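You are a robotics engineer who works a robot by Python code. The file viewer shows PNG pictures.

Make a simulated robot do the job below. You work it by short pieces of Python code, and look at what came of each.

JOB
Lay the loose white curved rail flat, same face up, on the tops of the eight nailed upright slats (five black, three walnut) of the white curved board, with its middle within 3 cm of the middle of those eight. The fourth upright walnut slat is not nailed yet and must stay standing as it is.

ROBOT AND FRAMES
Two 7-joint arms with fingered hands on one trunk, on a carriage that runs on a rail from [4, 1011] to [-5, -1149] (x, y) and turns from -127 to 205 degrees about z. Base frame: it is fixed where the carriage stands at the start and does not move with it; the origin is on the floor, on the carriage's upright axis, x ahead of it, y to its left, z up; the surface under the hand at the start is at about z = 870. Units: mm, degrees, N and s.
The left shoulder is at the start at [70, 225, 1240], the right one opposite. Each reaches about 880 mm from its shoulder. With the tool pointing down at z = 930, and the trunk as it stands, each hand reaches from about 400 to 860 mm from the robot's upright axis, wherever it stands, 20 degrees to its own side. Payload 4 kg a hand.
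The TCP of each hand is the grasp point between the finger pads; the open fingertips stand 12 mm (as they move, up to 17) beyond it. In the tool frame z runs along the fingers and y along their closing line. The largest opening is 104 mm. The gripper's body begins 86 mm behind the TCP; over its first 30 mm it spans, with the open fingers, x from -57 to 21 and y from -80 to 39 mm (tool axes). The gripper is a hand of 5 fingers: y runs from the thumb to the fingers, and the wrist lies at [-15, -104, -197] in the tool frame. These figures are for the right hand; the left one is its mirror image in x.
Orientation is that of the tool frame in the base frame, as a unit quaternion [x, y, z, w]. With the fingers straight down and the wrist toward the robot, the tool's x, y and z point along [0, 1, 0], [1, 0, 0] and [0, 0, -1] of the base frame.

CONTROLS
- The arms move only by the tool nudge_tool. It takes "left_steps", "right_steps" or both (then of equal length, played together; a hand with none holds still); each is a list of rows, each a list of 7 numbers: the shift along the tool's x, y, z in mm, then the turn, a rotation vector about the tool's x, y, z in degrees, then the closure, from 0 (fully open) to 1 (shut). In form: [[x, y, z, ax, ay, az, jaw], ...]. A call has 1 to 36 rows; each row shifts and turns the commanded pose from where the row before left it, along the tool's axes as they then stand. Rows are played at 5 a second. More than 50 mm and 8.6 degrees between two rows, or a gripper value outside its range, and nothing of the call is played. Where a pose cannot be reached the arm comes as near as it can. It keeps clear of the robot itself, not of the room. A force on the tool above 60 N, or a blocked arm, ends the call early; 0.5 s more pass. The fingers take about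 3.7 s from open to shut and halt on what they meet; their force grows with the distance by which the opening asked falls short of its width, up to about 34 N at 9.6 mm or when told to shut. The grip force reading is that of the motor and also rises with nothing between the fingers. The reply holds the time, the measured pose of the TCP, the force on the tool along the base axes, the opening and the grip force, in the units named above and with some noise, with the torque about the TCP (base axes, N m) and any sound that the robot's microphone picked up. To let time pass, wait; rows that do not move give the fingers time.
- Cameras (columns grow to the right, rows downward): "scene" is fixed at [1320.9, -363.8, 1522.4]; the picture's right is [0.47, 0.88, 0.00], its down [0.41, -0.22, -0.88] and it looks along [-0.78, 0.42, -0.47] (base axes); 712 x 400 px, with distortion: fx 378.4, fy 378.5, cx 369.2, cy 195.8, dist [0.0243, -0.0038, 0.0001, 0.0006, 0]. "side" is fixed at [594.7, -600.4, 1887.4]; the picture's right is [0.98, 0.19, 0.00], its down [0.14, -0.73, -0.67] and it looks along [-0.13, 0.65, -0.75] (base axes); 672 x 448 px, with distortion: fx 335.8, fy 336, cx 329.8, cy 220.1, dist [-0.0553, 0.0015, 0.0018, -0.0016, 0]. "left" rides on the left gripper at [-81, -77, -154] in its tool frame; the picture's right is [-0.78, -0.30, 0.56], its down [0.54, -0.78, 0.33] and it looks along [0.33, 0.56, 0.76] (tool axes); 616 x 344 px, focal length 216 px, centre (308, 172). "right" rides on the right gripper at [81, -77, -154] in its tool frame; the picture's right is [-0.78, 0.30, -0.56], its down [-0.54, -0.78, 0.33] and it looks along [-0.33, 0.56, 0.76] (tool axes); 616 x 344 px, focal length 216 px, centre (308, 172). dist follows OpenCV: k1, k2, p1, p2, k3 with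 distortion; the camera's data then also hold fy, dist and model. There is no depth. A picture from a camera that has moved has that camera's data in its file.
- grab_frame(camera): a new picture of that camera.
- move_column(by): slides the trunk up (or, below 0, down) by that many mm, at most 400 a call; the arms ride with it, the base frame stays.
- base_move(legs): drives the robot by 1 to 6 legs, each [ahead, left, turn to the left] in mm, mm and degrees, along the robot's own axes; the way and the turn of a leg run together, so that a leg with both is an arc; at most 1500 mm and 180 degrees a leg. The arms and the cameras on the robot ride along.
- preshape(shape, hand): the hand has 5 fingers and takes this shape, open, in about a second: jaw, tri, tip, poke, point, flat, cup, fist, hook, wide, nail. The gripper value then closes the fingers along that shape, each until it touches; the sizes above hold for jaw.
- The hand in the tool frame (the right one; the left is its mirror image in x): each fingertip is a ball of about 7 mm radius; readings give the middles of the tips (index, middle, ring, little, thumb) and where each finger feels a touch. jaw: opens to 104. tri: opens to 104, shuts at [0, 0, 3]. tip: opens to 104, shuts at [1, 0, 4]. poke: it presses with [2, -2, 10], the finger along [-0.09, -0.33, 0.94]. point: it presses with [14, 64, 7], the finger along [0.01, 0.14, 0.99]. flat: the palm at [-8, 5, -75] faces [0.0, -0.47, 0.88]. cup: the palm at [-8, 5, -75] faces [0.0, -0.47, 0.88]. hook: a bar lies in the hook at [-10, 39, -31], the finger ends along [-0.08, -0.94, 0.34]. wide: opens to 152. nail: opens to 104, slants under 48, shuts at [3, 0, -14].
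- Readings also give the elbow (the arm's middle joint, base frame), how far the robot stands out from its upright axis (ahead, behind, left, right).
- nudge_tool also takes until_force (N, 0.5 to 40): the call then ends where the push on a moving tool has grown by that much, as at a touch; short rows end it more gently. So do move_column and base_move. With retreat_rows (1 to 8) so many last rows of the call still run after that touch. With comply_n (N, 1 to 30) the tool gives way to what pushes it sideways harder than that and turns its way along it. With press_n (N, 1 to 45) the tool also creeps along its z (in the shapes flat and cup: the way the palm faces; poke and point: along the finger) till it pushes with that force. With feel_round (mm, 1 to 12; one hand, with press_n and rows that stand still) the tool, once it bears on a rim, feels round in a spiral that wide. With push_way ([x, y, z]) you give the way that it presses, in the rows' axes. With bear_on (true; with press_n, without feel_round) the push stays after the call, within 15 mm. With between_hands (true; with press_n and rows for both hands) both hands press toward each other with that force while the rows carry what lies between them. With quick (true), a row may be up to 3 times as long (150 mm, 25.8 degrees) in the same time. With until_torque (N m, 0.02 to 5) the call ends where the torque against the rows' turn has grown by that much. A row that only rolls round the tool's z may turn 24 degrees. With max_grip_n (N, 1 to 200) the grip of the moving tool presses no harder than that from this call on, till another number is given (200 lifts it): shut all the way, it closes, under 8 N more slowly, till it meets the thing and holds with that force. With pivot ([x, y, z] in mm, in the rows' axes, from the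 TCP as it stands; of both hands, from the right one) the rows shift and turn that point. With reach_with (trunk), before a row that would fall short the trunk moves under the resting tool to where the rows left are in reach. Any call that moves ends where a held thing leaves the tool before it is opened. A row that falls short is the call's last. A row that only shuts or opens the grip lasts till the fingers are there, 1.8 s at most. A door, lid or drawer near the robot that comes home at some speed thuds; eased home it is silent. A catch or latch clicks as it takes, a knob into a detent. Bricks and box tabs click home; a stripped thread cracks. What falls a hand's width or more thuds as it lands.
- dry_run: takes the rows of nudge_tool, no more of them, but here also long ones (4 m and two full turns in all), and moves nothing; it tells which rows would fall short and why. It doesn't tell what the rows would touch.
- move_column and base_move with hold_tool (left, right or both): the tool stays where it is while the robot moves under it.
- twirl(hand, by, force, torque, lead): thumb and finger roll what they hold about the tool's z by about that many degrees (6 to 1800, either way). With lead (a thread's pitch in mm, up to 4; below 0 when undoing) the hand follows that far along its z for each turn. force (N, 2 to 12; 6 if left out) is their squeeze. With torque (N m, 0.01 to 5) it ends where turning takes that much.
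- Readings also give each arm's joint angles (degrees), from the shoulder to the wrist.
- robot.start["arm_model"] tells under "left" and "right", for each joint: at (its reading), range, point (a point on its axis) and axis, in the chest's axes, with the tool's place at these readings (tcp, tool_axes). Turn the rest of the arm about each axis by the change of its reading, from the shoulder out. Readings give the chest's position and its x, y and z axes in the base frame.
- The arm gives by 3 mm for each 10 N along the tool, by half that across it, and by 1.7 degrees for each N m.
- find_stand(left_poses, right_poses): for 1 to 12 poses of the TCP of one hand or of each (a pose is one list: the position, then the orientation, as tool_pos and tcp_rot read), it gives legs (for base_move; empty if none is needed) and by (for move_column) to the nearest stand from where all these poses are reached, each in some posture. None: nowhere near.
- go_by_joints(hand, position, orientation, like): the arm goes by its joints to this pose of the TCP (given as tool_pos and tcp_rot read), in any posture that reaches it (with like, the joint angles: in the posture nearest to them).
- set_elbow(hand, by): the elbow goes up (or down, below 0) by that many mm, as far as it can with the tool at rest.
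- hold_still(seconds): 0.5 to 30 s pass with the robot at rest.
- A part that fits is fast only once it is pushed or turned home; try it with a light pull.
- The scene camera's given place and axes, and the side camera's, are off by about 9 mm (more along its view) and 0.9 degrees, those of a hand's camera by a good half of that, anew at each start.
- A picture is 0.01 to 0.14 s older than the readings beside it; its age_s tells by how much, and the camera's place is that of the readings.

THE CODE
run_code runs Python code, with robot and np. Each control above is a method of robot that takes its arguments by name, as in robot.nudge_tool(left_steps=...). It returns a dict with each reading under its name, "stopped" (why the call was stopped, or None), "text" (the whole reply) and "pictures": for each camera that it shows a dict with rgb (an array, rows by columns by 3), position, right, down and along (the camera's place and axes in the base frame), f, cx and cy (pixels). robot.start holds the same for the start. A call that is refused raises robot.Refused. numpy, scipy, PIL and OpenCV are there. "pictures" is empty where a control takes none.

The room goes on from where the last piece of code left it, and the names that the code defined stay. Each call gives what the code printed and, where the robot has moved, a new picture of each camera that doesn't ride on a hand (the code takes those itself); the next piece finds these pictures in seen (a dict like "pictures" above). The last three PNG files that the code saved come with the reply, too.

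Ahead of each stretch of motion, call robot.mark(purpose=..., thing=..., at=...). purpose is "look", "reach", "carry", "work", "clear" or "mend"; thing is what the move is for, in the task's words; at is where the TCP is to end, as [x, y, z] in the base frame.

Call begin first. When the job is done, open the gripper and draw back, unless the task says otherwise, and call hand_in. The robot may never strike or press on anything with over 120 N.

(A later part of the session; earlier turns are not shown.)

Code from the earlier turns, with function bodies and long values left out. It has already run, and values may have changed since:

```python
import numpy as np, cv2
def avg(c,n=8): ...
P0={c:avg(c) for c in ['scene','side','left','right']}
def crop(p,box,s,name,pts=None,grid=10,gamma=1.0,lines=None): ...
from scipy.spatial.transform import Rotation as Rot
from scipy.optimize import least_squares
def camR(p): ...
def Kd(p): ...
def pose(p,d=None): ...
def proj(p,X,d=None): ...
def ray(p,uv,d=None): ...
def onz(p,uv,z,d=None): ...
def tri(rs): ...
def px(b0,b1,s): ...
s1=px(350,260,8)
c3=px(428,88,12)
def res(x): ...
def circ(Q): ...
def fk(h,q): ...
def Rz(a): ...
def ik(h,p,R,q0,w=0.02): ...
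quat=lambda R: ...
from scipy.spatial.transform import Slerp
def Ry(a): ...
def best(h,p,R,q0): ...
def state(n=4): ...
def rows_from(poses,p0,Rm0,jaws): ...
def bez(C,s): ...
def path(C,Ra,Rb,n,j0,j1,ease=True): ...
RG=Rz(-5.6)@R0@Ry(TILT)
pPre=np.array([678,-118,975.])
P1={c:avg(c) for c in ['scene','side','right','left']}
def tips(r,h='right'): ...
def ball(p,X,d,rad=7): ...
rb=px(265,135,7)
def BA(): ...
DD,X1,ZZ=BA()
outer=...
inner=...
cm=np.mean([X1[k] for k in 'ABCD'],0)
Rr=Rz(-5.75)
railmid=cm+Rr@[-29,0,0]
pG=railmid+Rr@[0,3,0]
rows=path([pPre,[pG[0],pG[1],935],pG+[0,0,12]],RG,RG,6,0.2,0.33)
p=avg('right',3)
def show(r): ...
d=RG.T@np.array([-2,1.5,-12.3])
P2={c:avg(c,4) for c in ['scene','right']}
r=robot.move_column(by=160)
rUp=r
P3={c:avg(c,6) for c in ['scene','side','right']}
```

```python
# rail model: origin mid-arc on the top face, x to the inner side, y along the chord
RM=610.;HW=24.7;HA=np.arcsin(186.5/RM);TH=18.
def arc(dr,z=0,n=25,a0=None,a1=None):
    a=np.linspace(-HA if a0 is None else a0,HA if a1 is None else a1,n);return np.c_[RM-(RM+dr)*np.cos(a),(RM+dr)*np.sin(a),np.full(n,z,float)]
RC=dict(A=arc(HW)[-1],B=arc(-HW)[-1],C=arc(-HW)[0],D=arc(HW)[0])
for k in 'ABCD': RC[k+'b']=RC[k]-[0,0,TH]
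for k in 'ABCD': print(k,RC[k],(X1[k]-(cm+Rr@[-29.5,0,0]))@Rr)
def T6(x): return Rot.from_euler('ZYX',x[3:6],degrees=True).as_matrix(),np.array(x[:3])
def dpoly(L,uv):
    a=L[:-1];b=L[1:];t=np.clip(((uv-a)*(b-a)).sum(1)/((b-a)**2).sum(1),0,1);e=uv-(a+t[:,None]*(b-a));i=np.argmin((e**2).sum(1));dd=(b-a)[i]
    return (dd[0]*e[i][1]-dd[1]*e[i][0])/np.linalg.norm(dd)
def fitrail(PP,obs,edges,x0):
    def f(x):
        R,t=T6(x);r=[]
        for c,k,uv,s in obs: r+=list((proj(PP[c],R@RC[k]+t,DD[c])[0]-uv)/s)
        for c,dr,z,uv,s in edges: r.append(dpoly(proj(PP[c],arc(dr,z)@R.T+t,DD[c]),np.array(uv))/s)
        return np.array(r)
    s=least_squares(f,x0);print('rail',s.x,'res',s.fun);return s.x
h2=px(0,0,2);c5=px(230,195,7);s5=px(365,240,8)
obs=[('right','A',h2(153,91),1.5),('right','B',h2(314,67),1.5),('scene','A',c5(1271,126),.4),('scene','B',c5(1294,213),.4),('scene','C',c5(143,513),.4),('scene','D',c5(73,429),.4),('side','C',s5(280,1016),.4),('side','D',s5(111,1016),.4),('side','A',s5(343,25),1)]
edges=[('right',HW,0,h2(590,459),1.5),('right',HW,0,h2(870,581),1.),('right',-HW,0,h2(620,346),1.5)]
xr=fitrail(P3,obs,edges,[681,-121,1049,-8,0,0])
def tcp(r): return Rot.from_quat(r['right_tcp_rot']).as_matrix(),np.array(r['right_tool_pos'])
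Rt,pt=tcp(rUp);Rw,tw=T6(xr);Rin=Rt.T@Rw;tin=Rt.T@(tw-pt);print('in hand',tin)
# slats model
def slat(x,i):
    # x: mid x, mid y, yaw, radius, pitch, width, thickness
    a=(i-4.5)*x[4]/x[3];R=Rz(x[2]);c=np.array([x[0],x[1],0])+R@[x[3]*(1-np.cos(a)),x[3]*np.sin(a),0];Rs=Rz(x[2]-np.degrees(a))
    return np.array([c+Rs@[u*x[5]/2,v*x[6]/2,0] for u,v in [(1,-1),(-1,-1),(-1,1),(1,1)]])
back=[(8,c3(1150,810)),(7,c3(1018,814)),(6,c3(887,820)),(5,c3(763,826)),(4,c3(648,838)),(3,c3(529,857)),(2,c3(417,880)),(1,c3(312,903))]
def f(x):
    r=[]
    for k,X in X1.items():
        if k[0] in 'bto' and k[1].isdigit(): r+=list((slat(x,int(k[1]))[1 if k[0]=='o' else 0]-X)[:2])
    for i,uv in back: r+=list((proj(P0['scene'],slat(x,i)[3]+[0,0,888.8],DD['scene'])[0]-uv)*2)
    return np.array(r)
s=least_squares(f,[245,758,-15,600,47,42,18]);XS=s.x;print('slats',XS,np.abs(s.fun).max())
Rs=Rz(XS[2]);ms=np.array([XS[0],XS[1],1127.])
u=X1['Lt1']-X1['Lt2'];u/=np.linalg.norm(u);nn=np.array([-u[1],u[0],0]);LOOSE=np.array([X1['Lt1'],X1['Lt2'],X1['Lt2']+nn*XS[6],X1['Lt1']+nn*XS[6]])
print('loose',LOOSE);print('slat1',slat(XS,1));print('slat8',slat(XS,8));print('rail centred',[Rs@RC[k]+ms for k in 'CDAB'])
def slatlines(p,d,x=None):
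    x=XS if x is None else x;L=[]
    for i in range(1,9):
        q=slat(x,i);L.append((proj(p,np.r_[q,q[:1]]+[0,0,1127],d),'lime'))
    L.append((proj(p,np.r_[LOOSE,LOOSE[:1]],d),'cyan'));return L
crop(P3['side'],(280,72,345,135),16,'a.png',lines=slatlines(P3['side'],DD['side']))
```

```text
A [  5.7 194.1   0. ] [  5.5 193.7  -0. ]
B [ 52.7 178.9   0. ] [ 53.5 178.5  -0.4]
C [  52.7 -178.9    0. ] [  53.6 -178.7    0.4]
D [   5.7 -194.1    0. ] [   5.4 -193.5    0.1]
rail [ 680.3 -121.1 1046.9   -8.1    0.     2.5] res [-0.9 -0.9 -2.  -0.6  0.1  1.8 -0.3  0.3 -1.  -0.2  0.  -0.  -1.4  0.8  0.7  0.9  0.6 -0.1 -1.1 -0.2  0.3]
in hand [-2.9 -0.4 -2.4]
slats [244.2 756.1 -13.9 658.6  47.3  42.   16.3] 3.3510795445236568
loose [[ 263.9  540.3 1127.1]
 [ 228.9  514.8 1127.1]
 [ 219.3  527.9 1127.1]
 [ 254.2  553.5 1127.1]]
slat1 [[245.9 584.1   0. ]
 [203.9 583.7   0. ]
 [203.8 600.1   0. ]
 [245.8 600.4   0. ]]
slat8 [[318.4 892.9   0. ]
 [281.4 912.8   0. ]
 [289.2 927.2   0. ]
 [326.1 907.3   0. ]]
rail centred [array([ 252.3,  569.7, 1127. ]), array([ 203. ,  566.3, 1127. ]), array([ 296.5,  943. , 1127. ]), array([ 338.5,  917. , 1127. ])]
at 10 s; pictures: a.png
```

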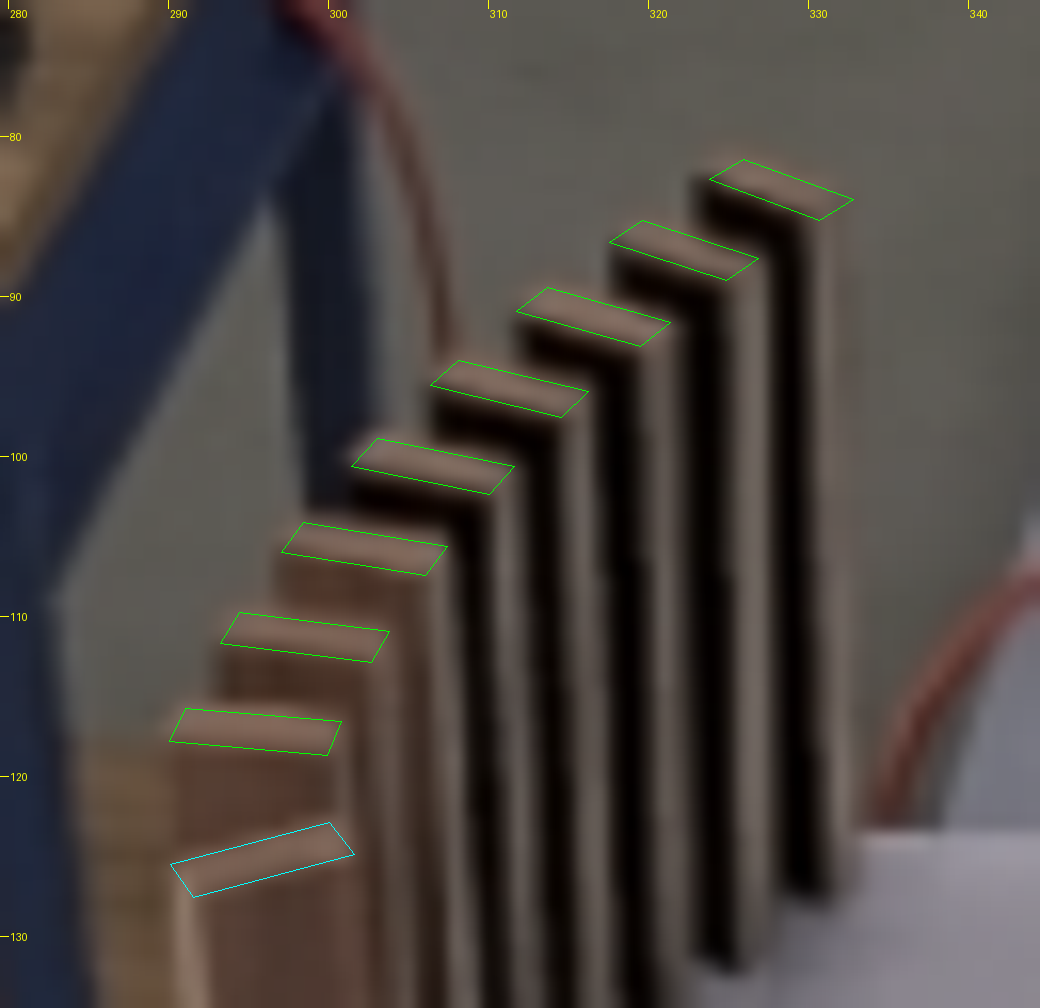

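```python
def target(XS,Rin,tin,h=0,ztop=1127.):
    Rs=Rz(XS[2]);t=np.array([XS[0],XS[1],ztop])+Rs@[-1,6,TH+h];Rt=Rs@Rin.T;return Rt,t-Rt@tin
RT,pT=target(XS,Rin,tin,55);print(pT,quat(RT))
TH_B,BY=70,270
pC=Rz(-TH_B)@(pT-[1,BY,0]);RCar=Rz(-TH_B)@RT;print(pC)
rowsC=path([pt,[640,-100,1170],pC],Rt,RCar,16,1,1);print(np.array(rowsC))
dn=RCar.T@[0,0,-30]
print(robot.dry_run(right_steps=rowsC+[[*dn.tolist(),0,0,0,1]]*2+[[*(-dn*2).tolist(),0,0,0,1]]*3)['text'])
```

```text
[ 245.7  765.1 1197.9] [0.7723274455152481, 0.6338406773824418, 0.030810064429094463, -0.028408669964182027]
[ 549.   -60.6 1197.9]
[[  1.4  -2.   -5.5  -0.2  -0.    1.7   1. ]
 [  2.1  -3.4  -8.7  -0.3  -0.1   2.8   1. ]
 [  2.6  -4.9 -11.5  -0.4  -0.1   3.8   1. ]
 [  2.8  -6.5 -13.6  -0.5  -0.1   4.7   1. ]
 [  2.5  -8.2 -14.9  -0.6  -0.1   5.5   1. ]
 [  1.8  -9.8 -15.5  -0.6  -0.1   6.1   1. ]
 [  0.5 -11.2 -15.3  -0.7  -0.2   6.5   1. ]
 [ -1.2 -12.2 -14.4  -0.7  -0.2   6.7   1. ]
 [ -3.1 -12.6 -13.1  -0.7  -0.2   6.7   1. ]
 [ -5.  -12.3 -11.4  -0.7  -0.2   6.5   1. ]
 [ -6.5 -11.4  -9.5  -0.6  -0.1   6.1   1. ]
 [ -7.4  -9.9  -7.6  -0.6  -0.1   5.5   1. ]
 [ -7.5  -8.1  -5.8  -0.5  -0.1   4.7   1. ]
 [ -6.9  -6.2  -4.2  -0.4  -0.1   3.8   1. ]
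 [ -5.5  -4.3  -2.8  -0.3  -0.1   2.8   1. ]
 [ -3.6  -2.5  -1.6  -0.2  -0.    1.7   1. ]]
every row is in reach
right fingertips at the last pose, as now bent (base frame): [[558.0, -87.0, 1313.0], [542.0, -90.0, 1312.0], [527.0, -92.0, 1314.0], [509.0, -89.0, 1325.0], [545.0, -29.0, 1314.0]]
at 10 s; pictures: scene, side
```

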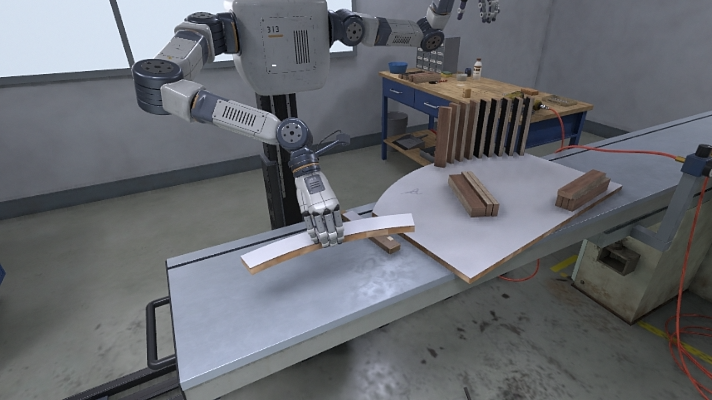

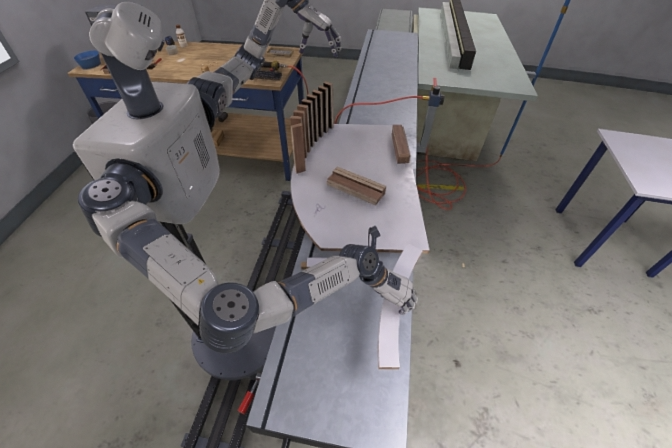

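```python
r=robot.nudge_tool(right_steps=rowsC);show(r);rC=r
p=avg('right',3);crop(p,(0,0,616,344),2,'a.png',grid=50)
```

```text
stopped: None
t: 13.9
right_tool_pos: [549.4, -61.5, 1197.4]
right_tcp_rot: [0.996, 0.074, 0.042, -0.002]
right_contact_force: [-0.4, 0.4, -2.0]
right_torque: [0.03, -0.01, 0.04]
right_opening: 36.9
right_grasp_force: 32.7
right_shape: jaw
right_fingertips: [[5.3, 28.8, 4.5], [-10.5, 29.0, 4.2], [-27.4, 28.7, 0.1], [-42.5, 24.0, -12.2], [-0.3, -29.5, 3.2]]
right_touch: [[6.9, 25.5, 4.8], [-10.9, 23.6, 3.7], [-27.2, 25.3, 0.4], [-45.3, 25.5, -6.6], [-0.5, -25.8, 2.8]]
right_joint angles: [98.4, 9.7, -102.0, 87.1, -99.7, 112.6, -23.3]
right_elbow: [401.3, -265.0, 1445.9]
right joints allow a turn about the tool's z of: [210.0, -140.0]
trunk travel left (down, up): [-895.0, 45.0]
robot x, y, heading: [0.2, -4.4, 0.1]
stands out: [572.0, 228.0, 1232.0, 1369.0]
chest position: [-0.4, -0.7, 1400.5]
chest axes: [[1.0, 0.0, -0.0001], [0.0, 1.0, -0.0002], [0.0001, 0.0002, 1.0]]
at 14 s; pictures: scene, side, a.png
```

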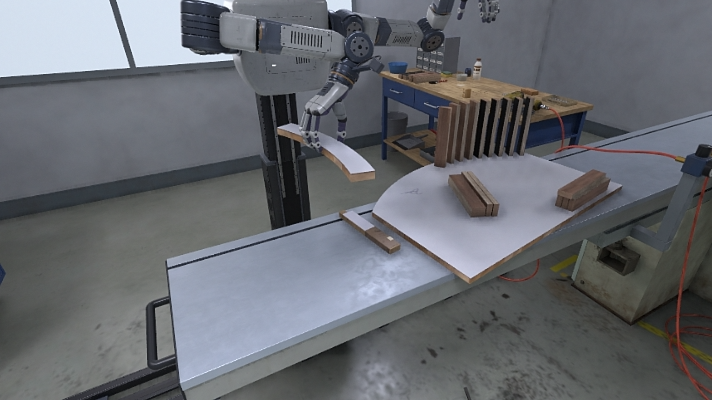

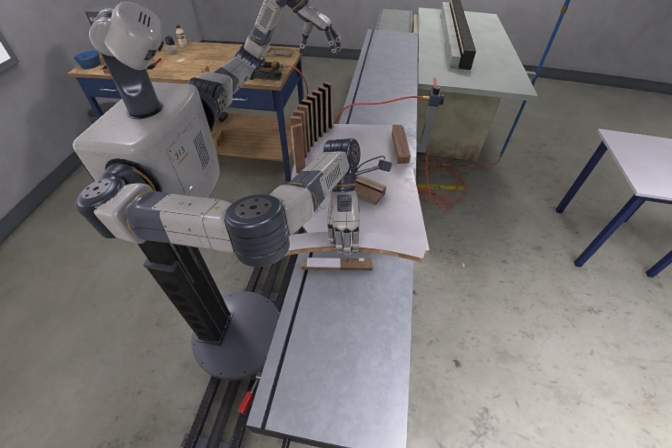

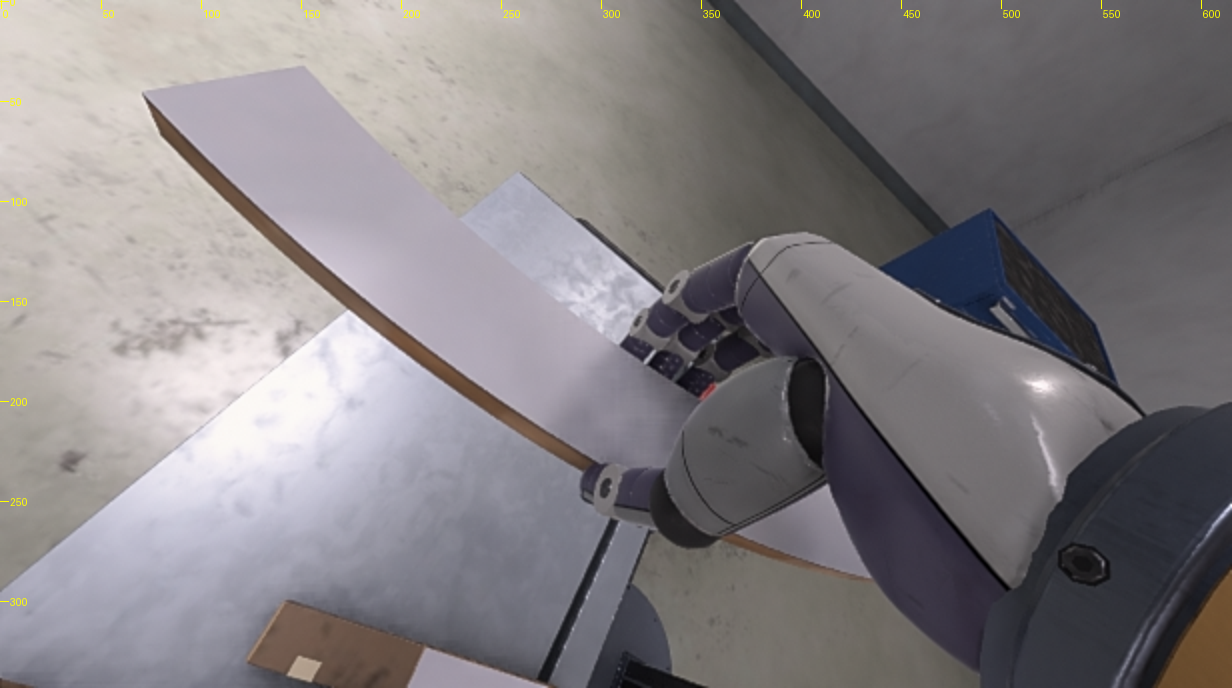

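```python
r=robot.base_move(legs=[[1.1,270,0],[0,0,70]]);show(r);rB=r
P4={c:avg(c,8) for c in ['scene','side','right','left']}
def raillines(p,d,R,t,col='red'):
    top=np.r_[arc(HW),arc(-HW)[::-1],arc(HW)[:1]]
    return [(proj(p,top@R.T+t,d),col),(proj(p,(top-[0,0,TH])@R.T+t,d),'orange')]
Rt,pt=tcp(rB);Rw,tw=Rt@Rin,pt+Rt@tin;print(tw,Rot.from_matrix(Rw).as_euler('ZYX',degrees=True))
crop(P4['right'],(0,0,616,344),2,'a.png',grid=50,lines=slatlines(P4['right'],DD['right'])+raillines(P4['right'],DD['right'],Rw,tw))
crop(P4['scene'],(428,55,550,130),11,'b.png',lines=slatlines(P4['scene'],DD['scene'])+raillines(P4['scene'],DD['scene'],Rw,tw))
crop(P4['scene'],(428,55,550,130),11,'c.png',gamma=.8)
```

```text
stopped: None
t: 18.8
right_tool_pos: [274.8, 746.1, 1197.1]
right_tcp_rot: [0.791, 0.611, 0.033, -0.027]
right_contact_force: [0.5, -0.3, -1.6]
right_torque: [0.05, 0.03, 0.02]
right_opening: 37.0
right_grasp_force: 31.7
right_shape: jaw
right_fingertips: [[5.3, 28.8, 4.5], [-10.1, 28.8, 3.9], [-27.8, 29.1, -0.2], [-42.5, 24.0, -12.2], [-0.3, -29.5, 3.2]]
right_touch: [[6.5, 24.4, 4.8], [-9.8, 23.6, 3.7], [-27.9, 25.4, 0.4], [-43.5, 23.5, -6.4], [0.1, -25.8, 3.2]]
right_joint angles: [98.4, 9.7, -101.9, 87.2, -99.8, 112.6, -23.4]
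right_elbow: [402.6, 537.4, 1443.0]
trunk travel left (down, up): [-894.0, 46.0]
robot x, y, heading: [3.4, 266.8, 66.8]
stands out: [938.0, 1553.0, 620.0, 756.0]
chest position: [2.2, 267.5, 1399.1]
chest axes: [[0.3954, 0.9185, -0.0005], [-0.9185, 0.3954, 0.0004], [0.0006, 0.0003, 1.0]]
[ 273.6  743.2 1199.2] [-17.3  -0.1   0.1]
at 19 s; pictures: scene, side, a.png, b.png, c.png
```

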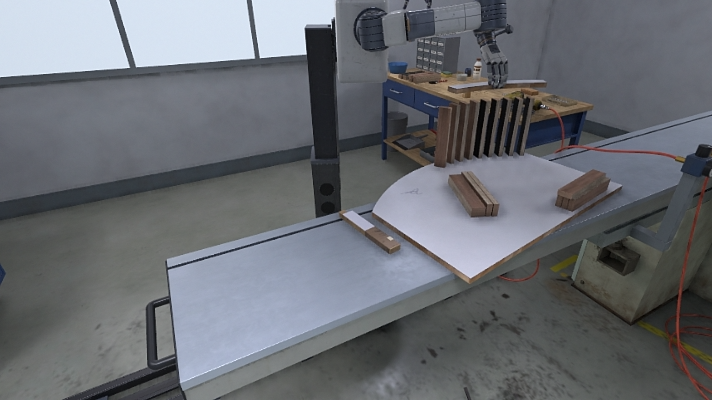

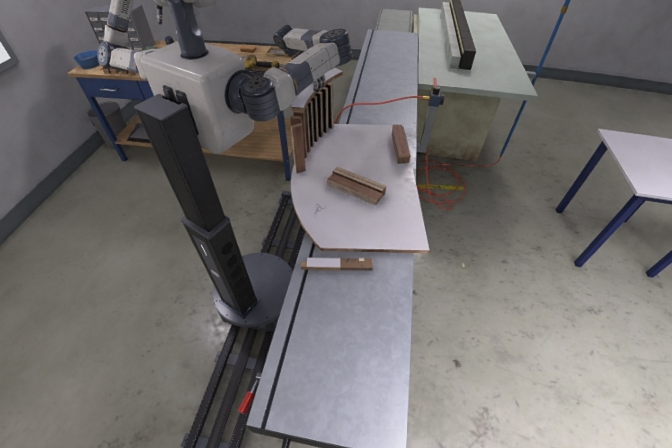

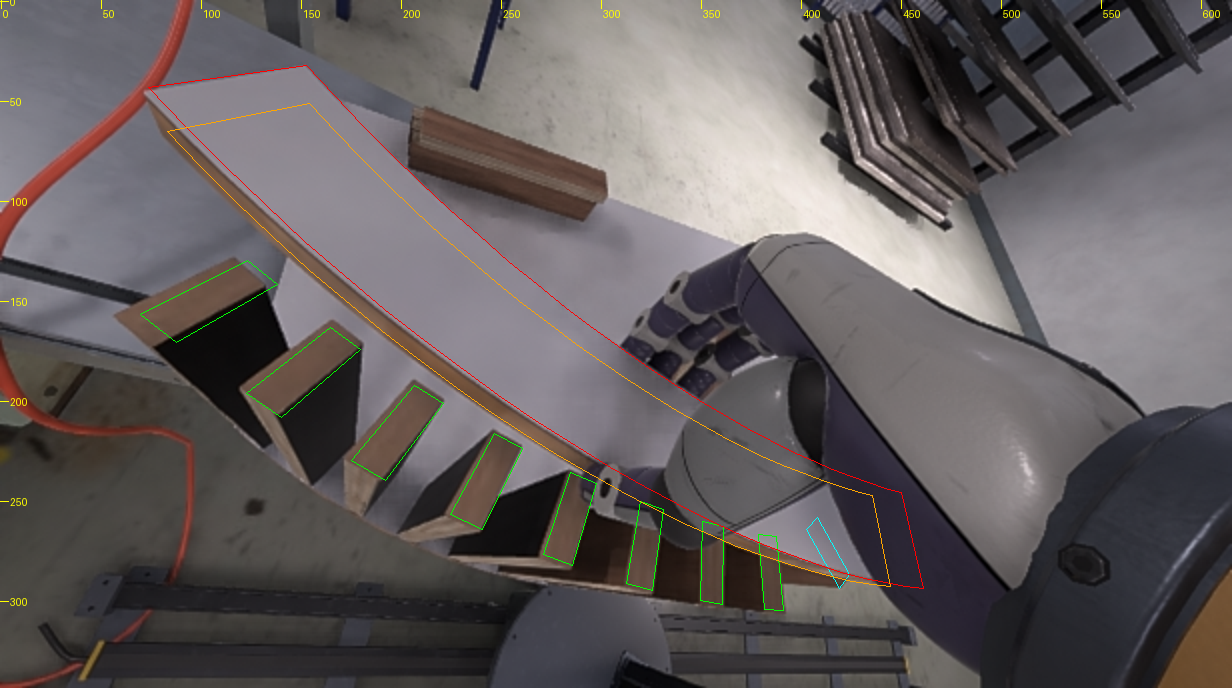

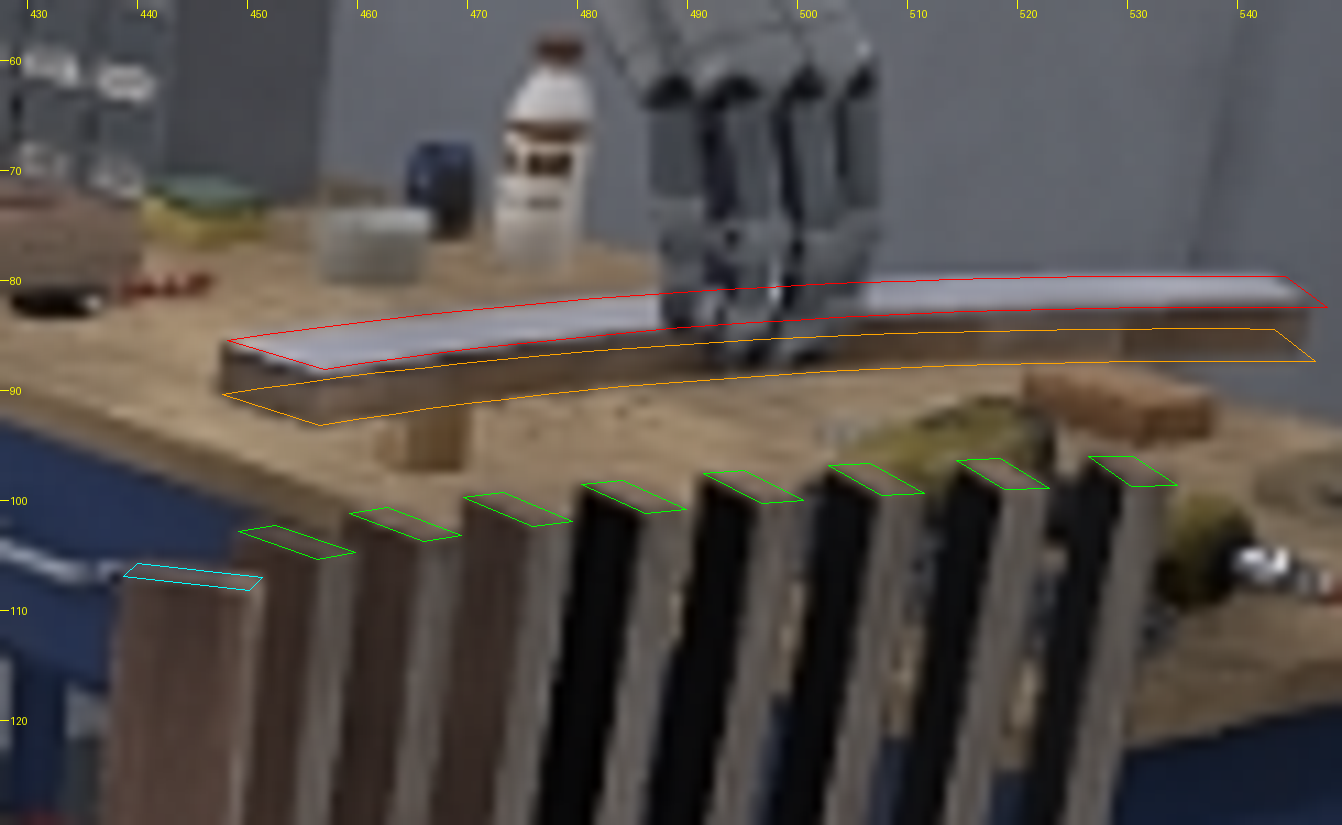

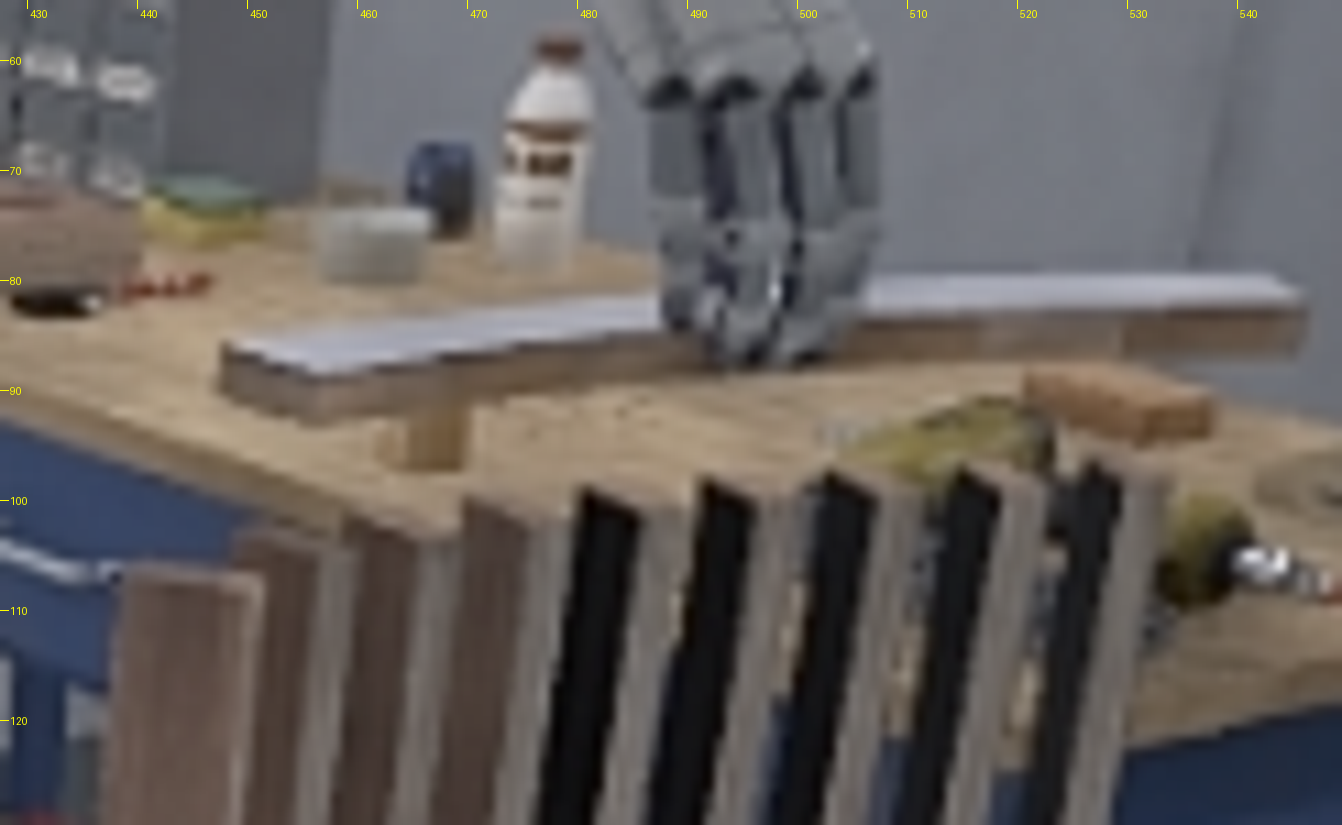

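```python
c6=px(428,55,11)
obs=[('right','A',h2(142,92),1.),('right','B',h2(304,66),1.),('right','Ab',h2(160,134),2.),('scene','A',c6(1270,273),.7),('scene','B',c6(1310,302),.7),('scene','C',c6(319,371),.5),('scene','D',c6(222,342),.5)]
edges=[('right',HW,0,h2(590,461),1.),('right',HW,0,h2(870,578),1.),('right',-HW,0,h2(618,345),1.),('right',HW,0,h2(740,535),1.)]
xr=fitrail(P4,obs,edges,np.r_[tw,-17.3,0,0])
cor={8:[(267,286),(153,347),(113,318),(235,257)],7:[(364,343),(273,416),(239,388),(332,319)],6:[(445,399),(378,484),(344,462),(414,379)],5:[(523,445),(481,533),(446,516),(493,429)],4:[None,(574,568),(541,557),None],3:[None,(655,592),(626,586),None],2:[None,(722,606),(699,603),None],1:[None,(781,611),(762,610),None]}
W=[]
for i,l in cor.items():
    for j,uv in enumerate(l):
        if uv: X=onz(P4['right'],h2(*uv),1127,DD['right'])[0];W.append((i,j,X));print(i,j,X,(X-slat(XS,i)[j])[:2])
s=least_squares(lambda x:np.ravel([(slat(x,i)[j]-X)[:2] for i,j,X in W]),XS);XS2=s.x;print(XS2,np.abs(s.fun).max())
Rw,tw=T6(xr);Rin2=Rt.T@Rw;tin2=Rt.T@(tw-pt);print(tin2)
crop(P4['side'],(275,55,360,140),12,'a.png',lines=slatlines(P4['side'],DD['side'],XS2)+raillines(P4['side'],DD['side'],Rw,tw))
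crop(P4['right'],(250,220,450,320),7,'b.png',gamma=.55)
```

```text
rail [ 271.5  740.8 1200.4  -16.5   -0.7    0.5] res [ 0.1  0.2 -0.4 -0.   0.4  0.5  0.4 -0.9  0.8 -0.8  0.3 -0.2 -0.2  0.2 -1.3  0.4  0.9  0.3]
8 0 [ 316.5  896.  1127. ] [-1.9  3.1]
8 1 [ 277.5  918.1 1127. ] [-4.   5.3]
8 2 [ 285.   933.5 1127. ] [-4.2  6.3]
8 3 [ 325.7  911.7 1127. ] [-0.4  4.5]
7 0 [ 302.1  851.3 1127. ] [ 3.4 -0.3]
7 1 [ 260.4  872.  1127. ] [0.  3.2]
7 2 [ 268.8  887.  1127. ] [1.7 3.3]
7 3 [ 309.6  867.5 1127. ] [4.2 1. ]
6 0 [ 284.6  808.9 1127. ] [ 2.7 -0.1]
6 1 [ 240.5  825.7 1127. ] [-1.9  2.3]
6 2 [ 247.2  841.2 1127. ] [-0.9  2.5]
6 3 [ 290.7  825.3 1127. ] [3.2 1. ]
5 0 [ 270.3  765.3 1127. ] [2.  0.1]
5 1 [ 226.3  777.3 1127. ] [-1.6  0.5]
5 2 [ 231.5  794.5 1127. ] [-0.9  2. ]
5 3 [ 275.1  782.4 1127. ] [2.3 1.4]
4 1 [ 215.8  728.2 1127. ] [-0.9 -1.1]
4 2 [ 219.1  746.3 1127. ] [-1.  1.]
3 1 [ 208.3  679.4 1127. ] [-0.7 -1.8]
3 2 [ 209.9  697.6 1127. ] [-1.3  0.3]
2 1 [ 204.1  633.  1127. ] [-0.6  0.5]
2 2 [ 204.7  649.7 1127. ] [-1.   0.9]
1 1 [ 203.7  585.8 1127. ] [-0.3  2.1]
1 2 [ 203.5  601.8 1127. ] [-0.3  1.8]
[245.6 757.1 -13.5 723.7  47.7  45.8  17.5] 3.706635661692303
[-5.7 -1.8 -3.8]
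at 19 s; pictures: a.png, b.png
```

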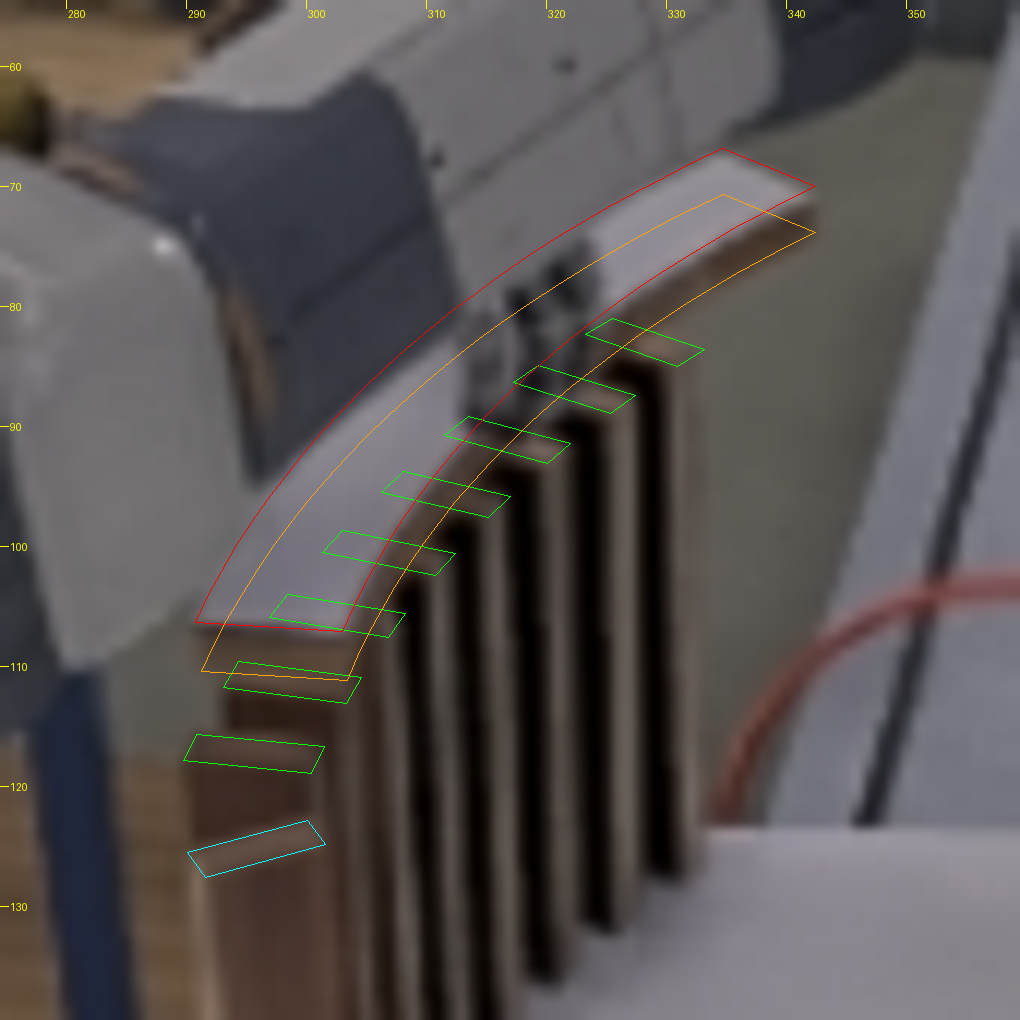

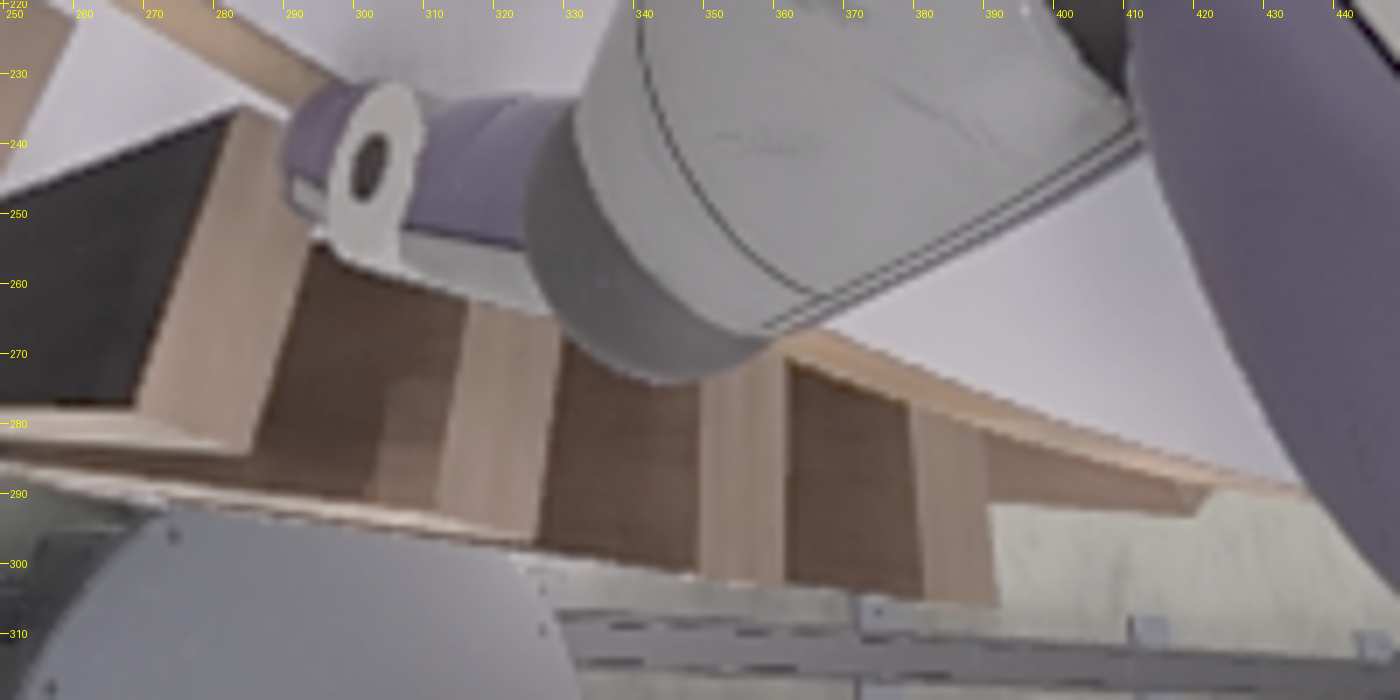

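```python
Rin3=Slerp([0,1],Rot.from_matrix([Rin,Rin2]))(0.8).as_matrix();tin3=0.2*tin+0.8*tin2
XS3=0.25*XS+0.75*XS2
RT,pT=target(XS3,Rin3,tin3,10);print(pT)
rows=path([pt,[pT[0],pT[1],1190],pT],Rt,RT,8,1,1)
dr=robot.dry_run(right_steps=rows+[[*(RT.T@[0,0,-14]).tolist(),0,0,0,1]]);print(dr['text'])
if 'every row is in reach' in dr['text']:
    robot.mark(purpose="carry",thing="loose white curved rail",at=[round(pT[0]),round(pT[1]),round(pT[2]-10)])
    r=robot.nudge_tool(right_steps=rows);show(r);rH=r
    P5={c:avg(c,8) for c in ['scene','side','right']}
    Rt,pt=tcp(rH);Rw,tw=Rt@Rin3,pt+Rt@tin3;print(tw,Rot.from_matrix(Rw).as_euler('ZYX',degrees=True))
    crop(P5['right'],(0,0,616,344),2,'a.png',grid=50,gamma=.75)
    crop(P5['scene'],(428,70,550,130),11,'b.png',gamma=.8)
    crop(P5['side'],(275,65,350,140),12,'c.png',gamma=.8)
```

```text
[ 248.3  767.8 1151.9]
every row is in reach
right fingertips at the last pose, as now bent (base frame): [[277.0, 768.0, 1134.0], [274.0, 752.0, 1133.0], [270.0, 734.0, 1135.0], [262.0, 720.0, 1146.0], [218.0, 774.0, 1135.0]]
stopped: None
t: 20.8
right_tool_pos: [245.9, 767.6, 1151.2]
right_tcp_rot: [0.775, 0.631, 0.029, -0.028]
right_contact_force: [0.4, -0.1, -1.3]
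right_torque: [0.01, -0.02, -0.01]
right_opening: 36.9
right_grasp_force: 32.0
right_shape: jaw
right_fingertips: [[5.3, 28.8, 4.5], [-10.1, 28.8, 3.9], [-26.5, 28.8, 0.0], [-42.9, 23.9, -12.7], [-0.3, -29.5, 3.2]]
right_touch: [[6.1, 24.6, 4.5], [-10.4, 24.2, 3.8], [-27.2, 25.2, 0.3], [-44.8, 24.0, -5.4], [-0.4, -25.7, 2.8]]
right_joint angles: [98.8, 2.6, -110.6, 80.8, -97.2, 103.1, -24.5]
right_elbow: [365.0, 553.0, 1444.7]
right joints allow a turn about the tool's z of: [210.0, -130.0]
trunk travel left (down, up): [-894.0, 46.0]
robot x, y, heading: [3.5, 266.8, 66.8]
stands out: [938.0, 1554.0, 621.0, 756.0]
chest position: [1.7, 267.4, 1398.7]
chest axes: [[0.3951, 0.9187, -0.0002], [-0.9187, 0.3951, 0.0001], [0.0002, 0.0002, 1.0]]
[ 243.3  762.7 1154.3] [-13.7  -0.3   0.2]
at 21 s; pictures: scene, side, a.png, b.png, c.png
```

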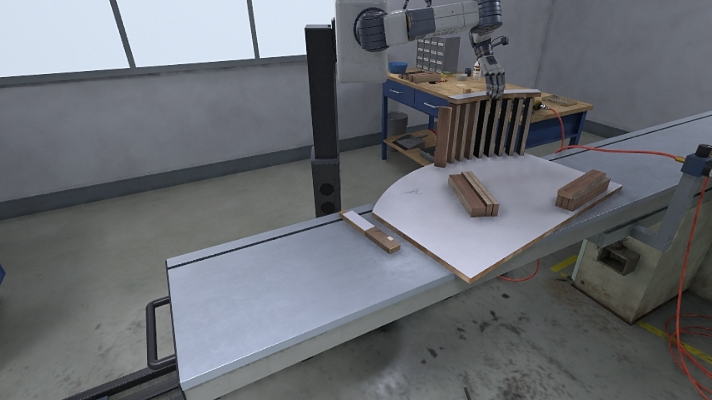

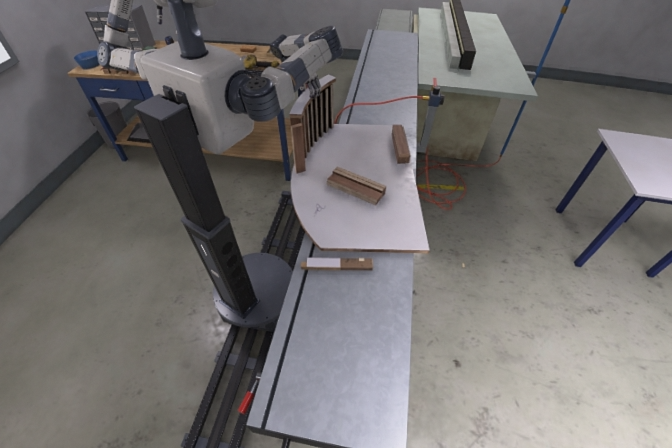

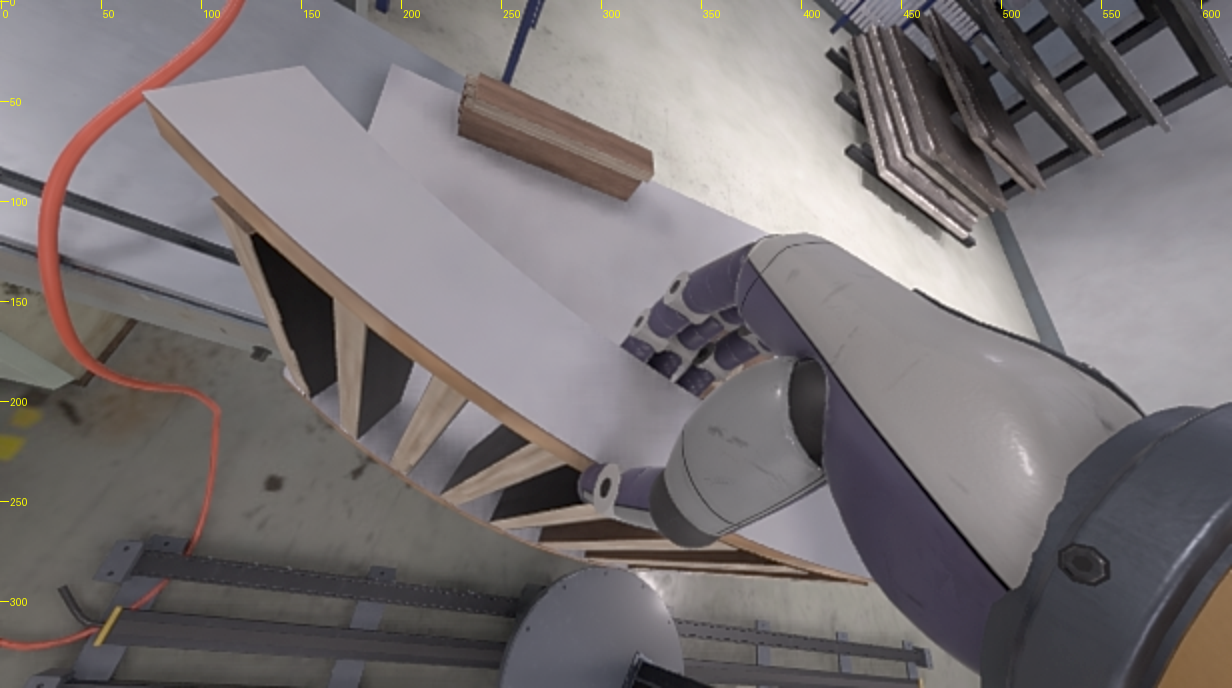

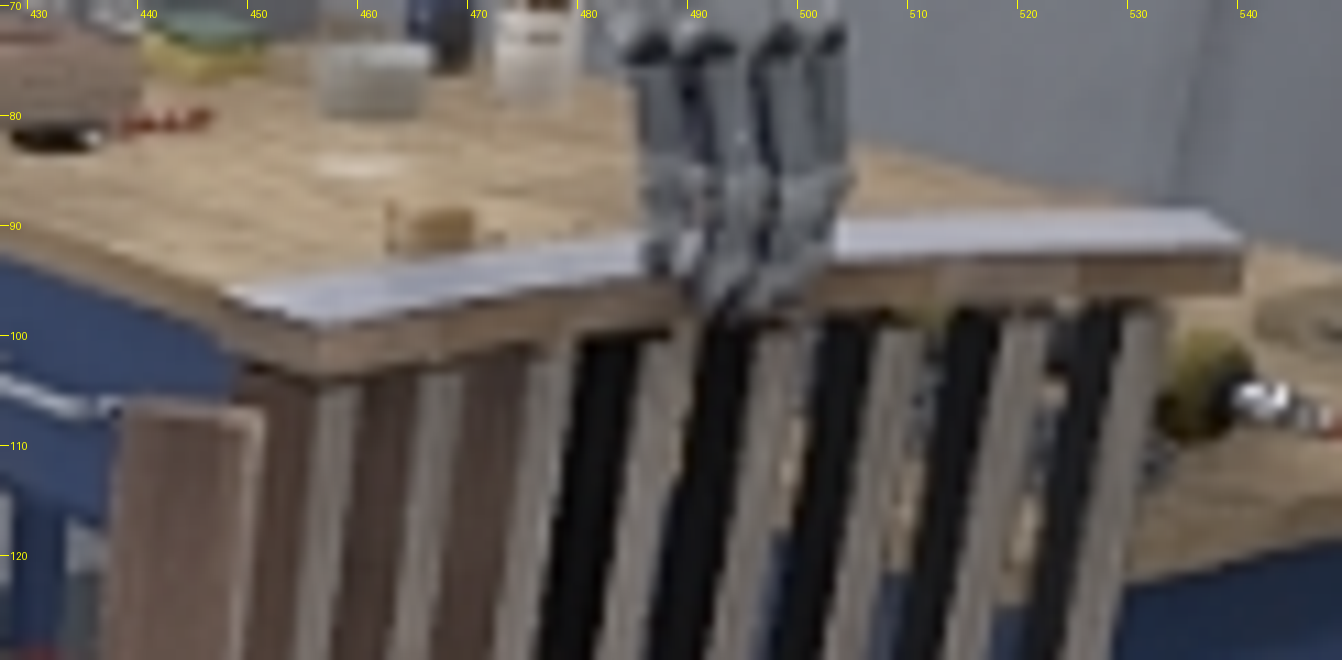

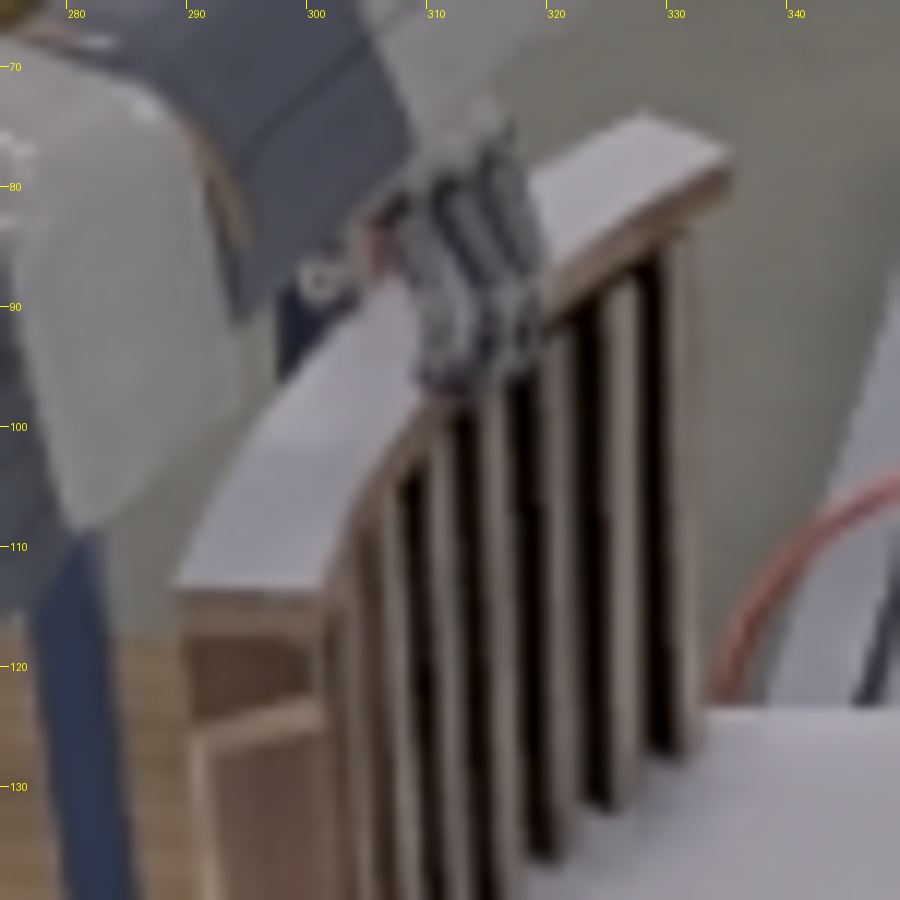

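```python
print([ (Rw@RC[k]+tw) for k in 'CDAB'])
dn=RT.T@np.array([0,0,-1.])
r=robot.nudge_tool(right_steps=[[*(dn*s).tolist(),0,0,0,1] for s in (3,3,2,1.5,1.2,1,1,1,1,1)],until_force=3.5);show(r);rD=r
P6={c:avg(c,8) for c in ['scene','side','right']}
crop(P6['right'],(0,0,616,344),2,'a.png',grid=50,gamma=.75)
crop(P6['scene'],(428,70,550,130),11,'b.png',gamma=.8)
crop(P6['side'],(275,65,350,140),12,'c.png',gamma=.8)
```

```text
[array([ 252.2,  576.3, 1154.1]), array([ 203. ,  572.8, 1153.8]), array([ 294.7,  949.9, 1154.8]), array([ 336.8,  924.1, 1155.1])]
stopped: stopped in row 5 (right hand): the force on the tool changed by as much as was asked; the commanded pose now lies on the row's line, as far along as the tool got
t: 22.4
right_tool_pos: [246.6, 767.8, 1143.5]
right_tcp_rot: [0.775, 0.631, 0.029, -0.027]
right_contact_force: [-0.5, 0.6, -0.4]
right_torque: [-0.04, -0.01, -0.03]
right_opening: 36.9
right_grasp_force: 31.5
right_shape: jaw
right_fingertips: [[5.3, 28.8, 4.5], [-10.1, 28.8, 3.9], [-26.5, 28.8, 0.0], [-42.9, 23.9, -12.7], [-0.3, -29.5, 3.2]]
right_touch: [[5.5, 24.2, 3.9], [-10.2, 24.4, 3.8], [-26.8, 25.6, -0.1], [-43.4, 23.7, -6.0], [-0.4, -25.6, 3.3]]
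right_joint angles: [98.0, 2.3, -111.1, 80.4, -97.6, 102.6, -24.3]
right_elbow: [365.4, 554.2, 1437.7]
right joints allow a turn about the tool's z of: [210.0, -130.0]
trunk travel left (down, up): [-894.0, 46.0]
robot x, y, heading: [3.5, 266.8, 66.8]
stands out: [938.0, 1554.0, 621.0, 756.0]
chest position: [0.9, 266.2, 1397.1]
chest axes: [[0.3951, 0.9187, -0.0001], [-0.9187, 0.3951, 0.0], [0.0, 0.0, 1.0]]
stopped in row 5 (right hand): the force on the tool changed by as much as was asked; the commanded pose now lies on the row's line, as far along as the tool got
at 22 s; pictures: scene, side, a.png, b.png, c.png
```

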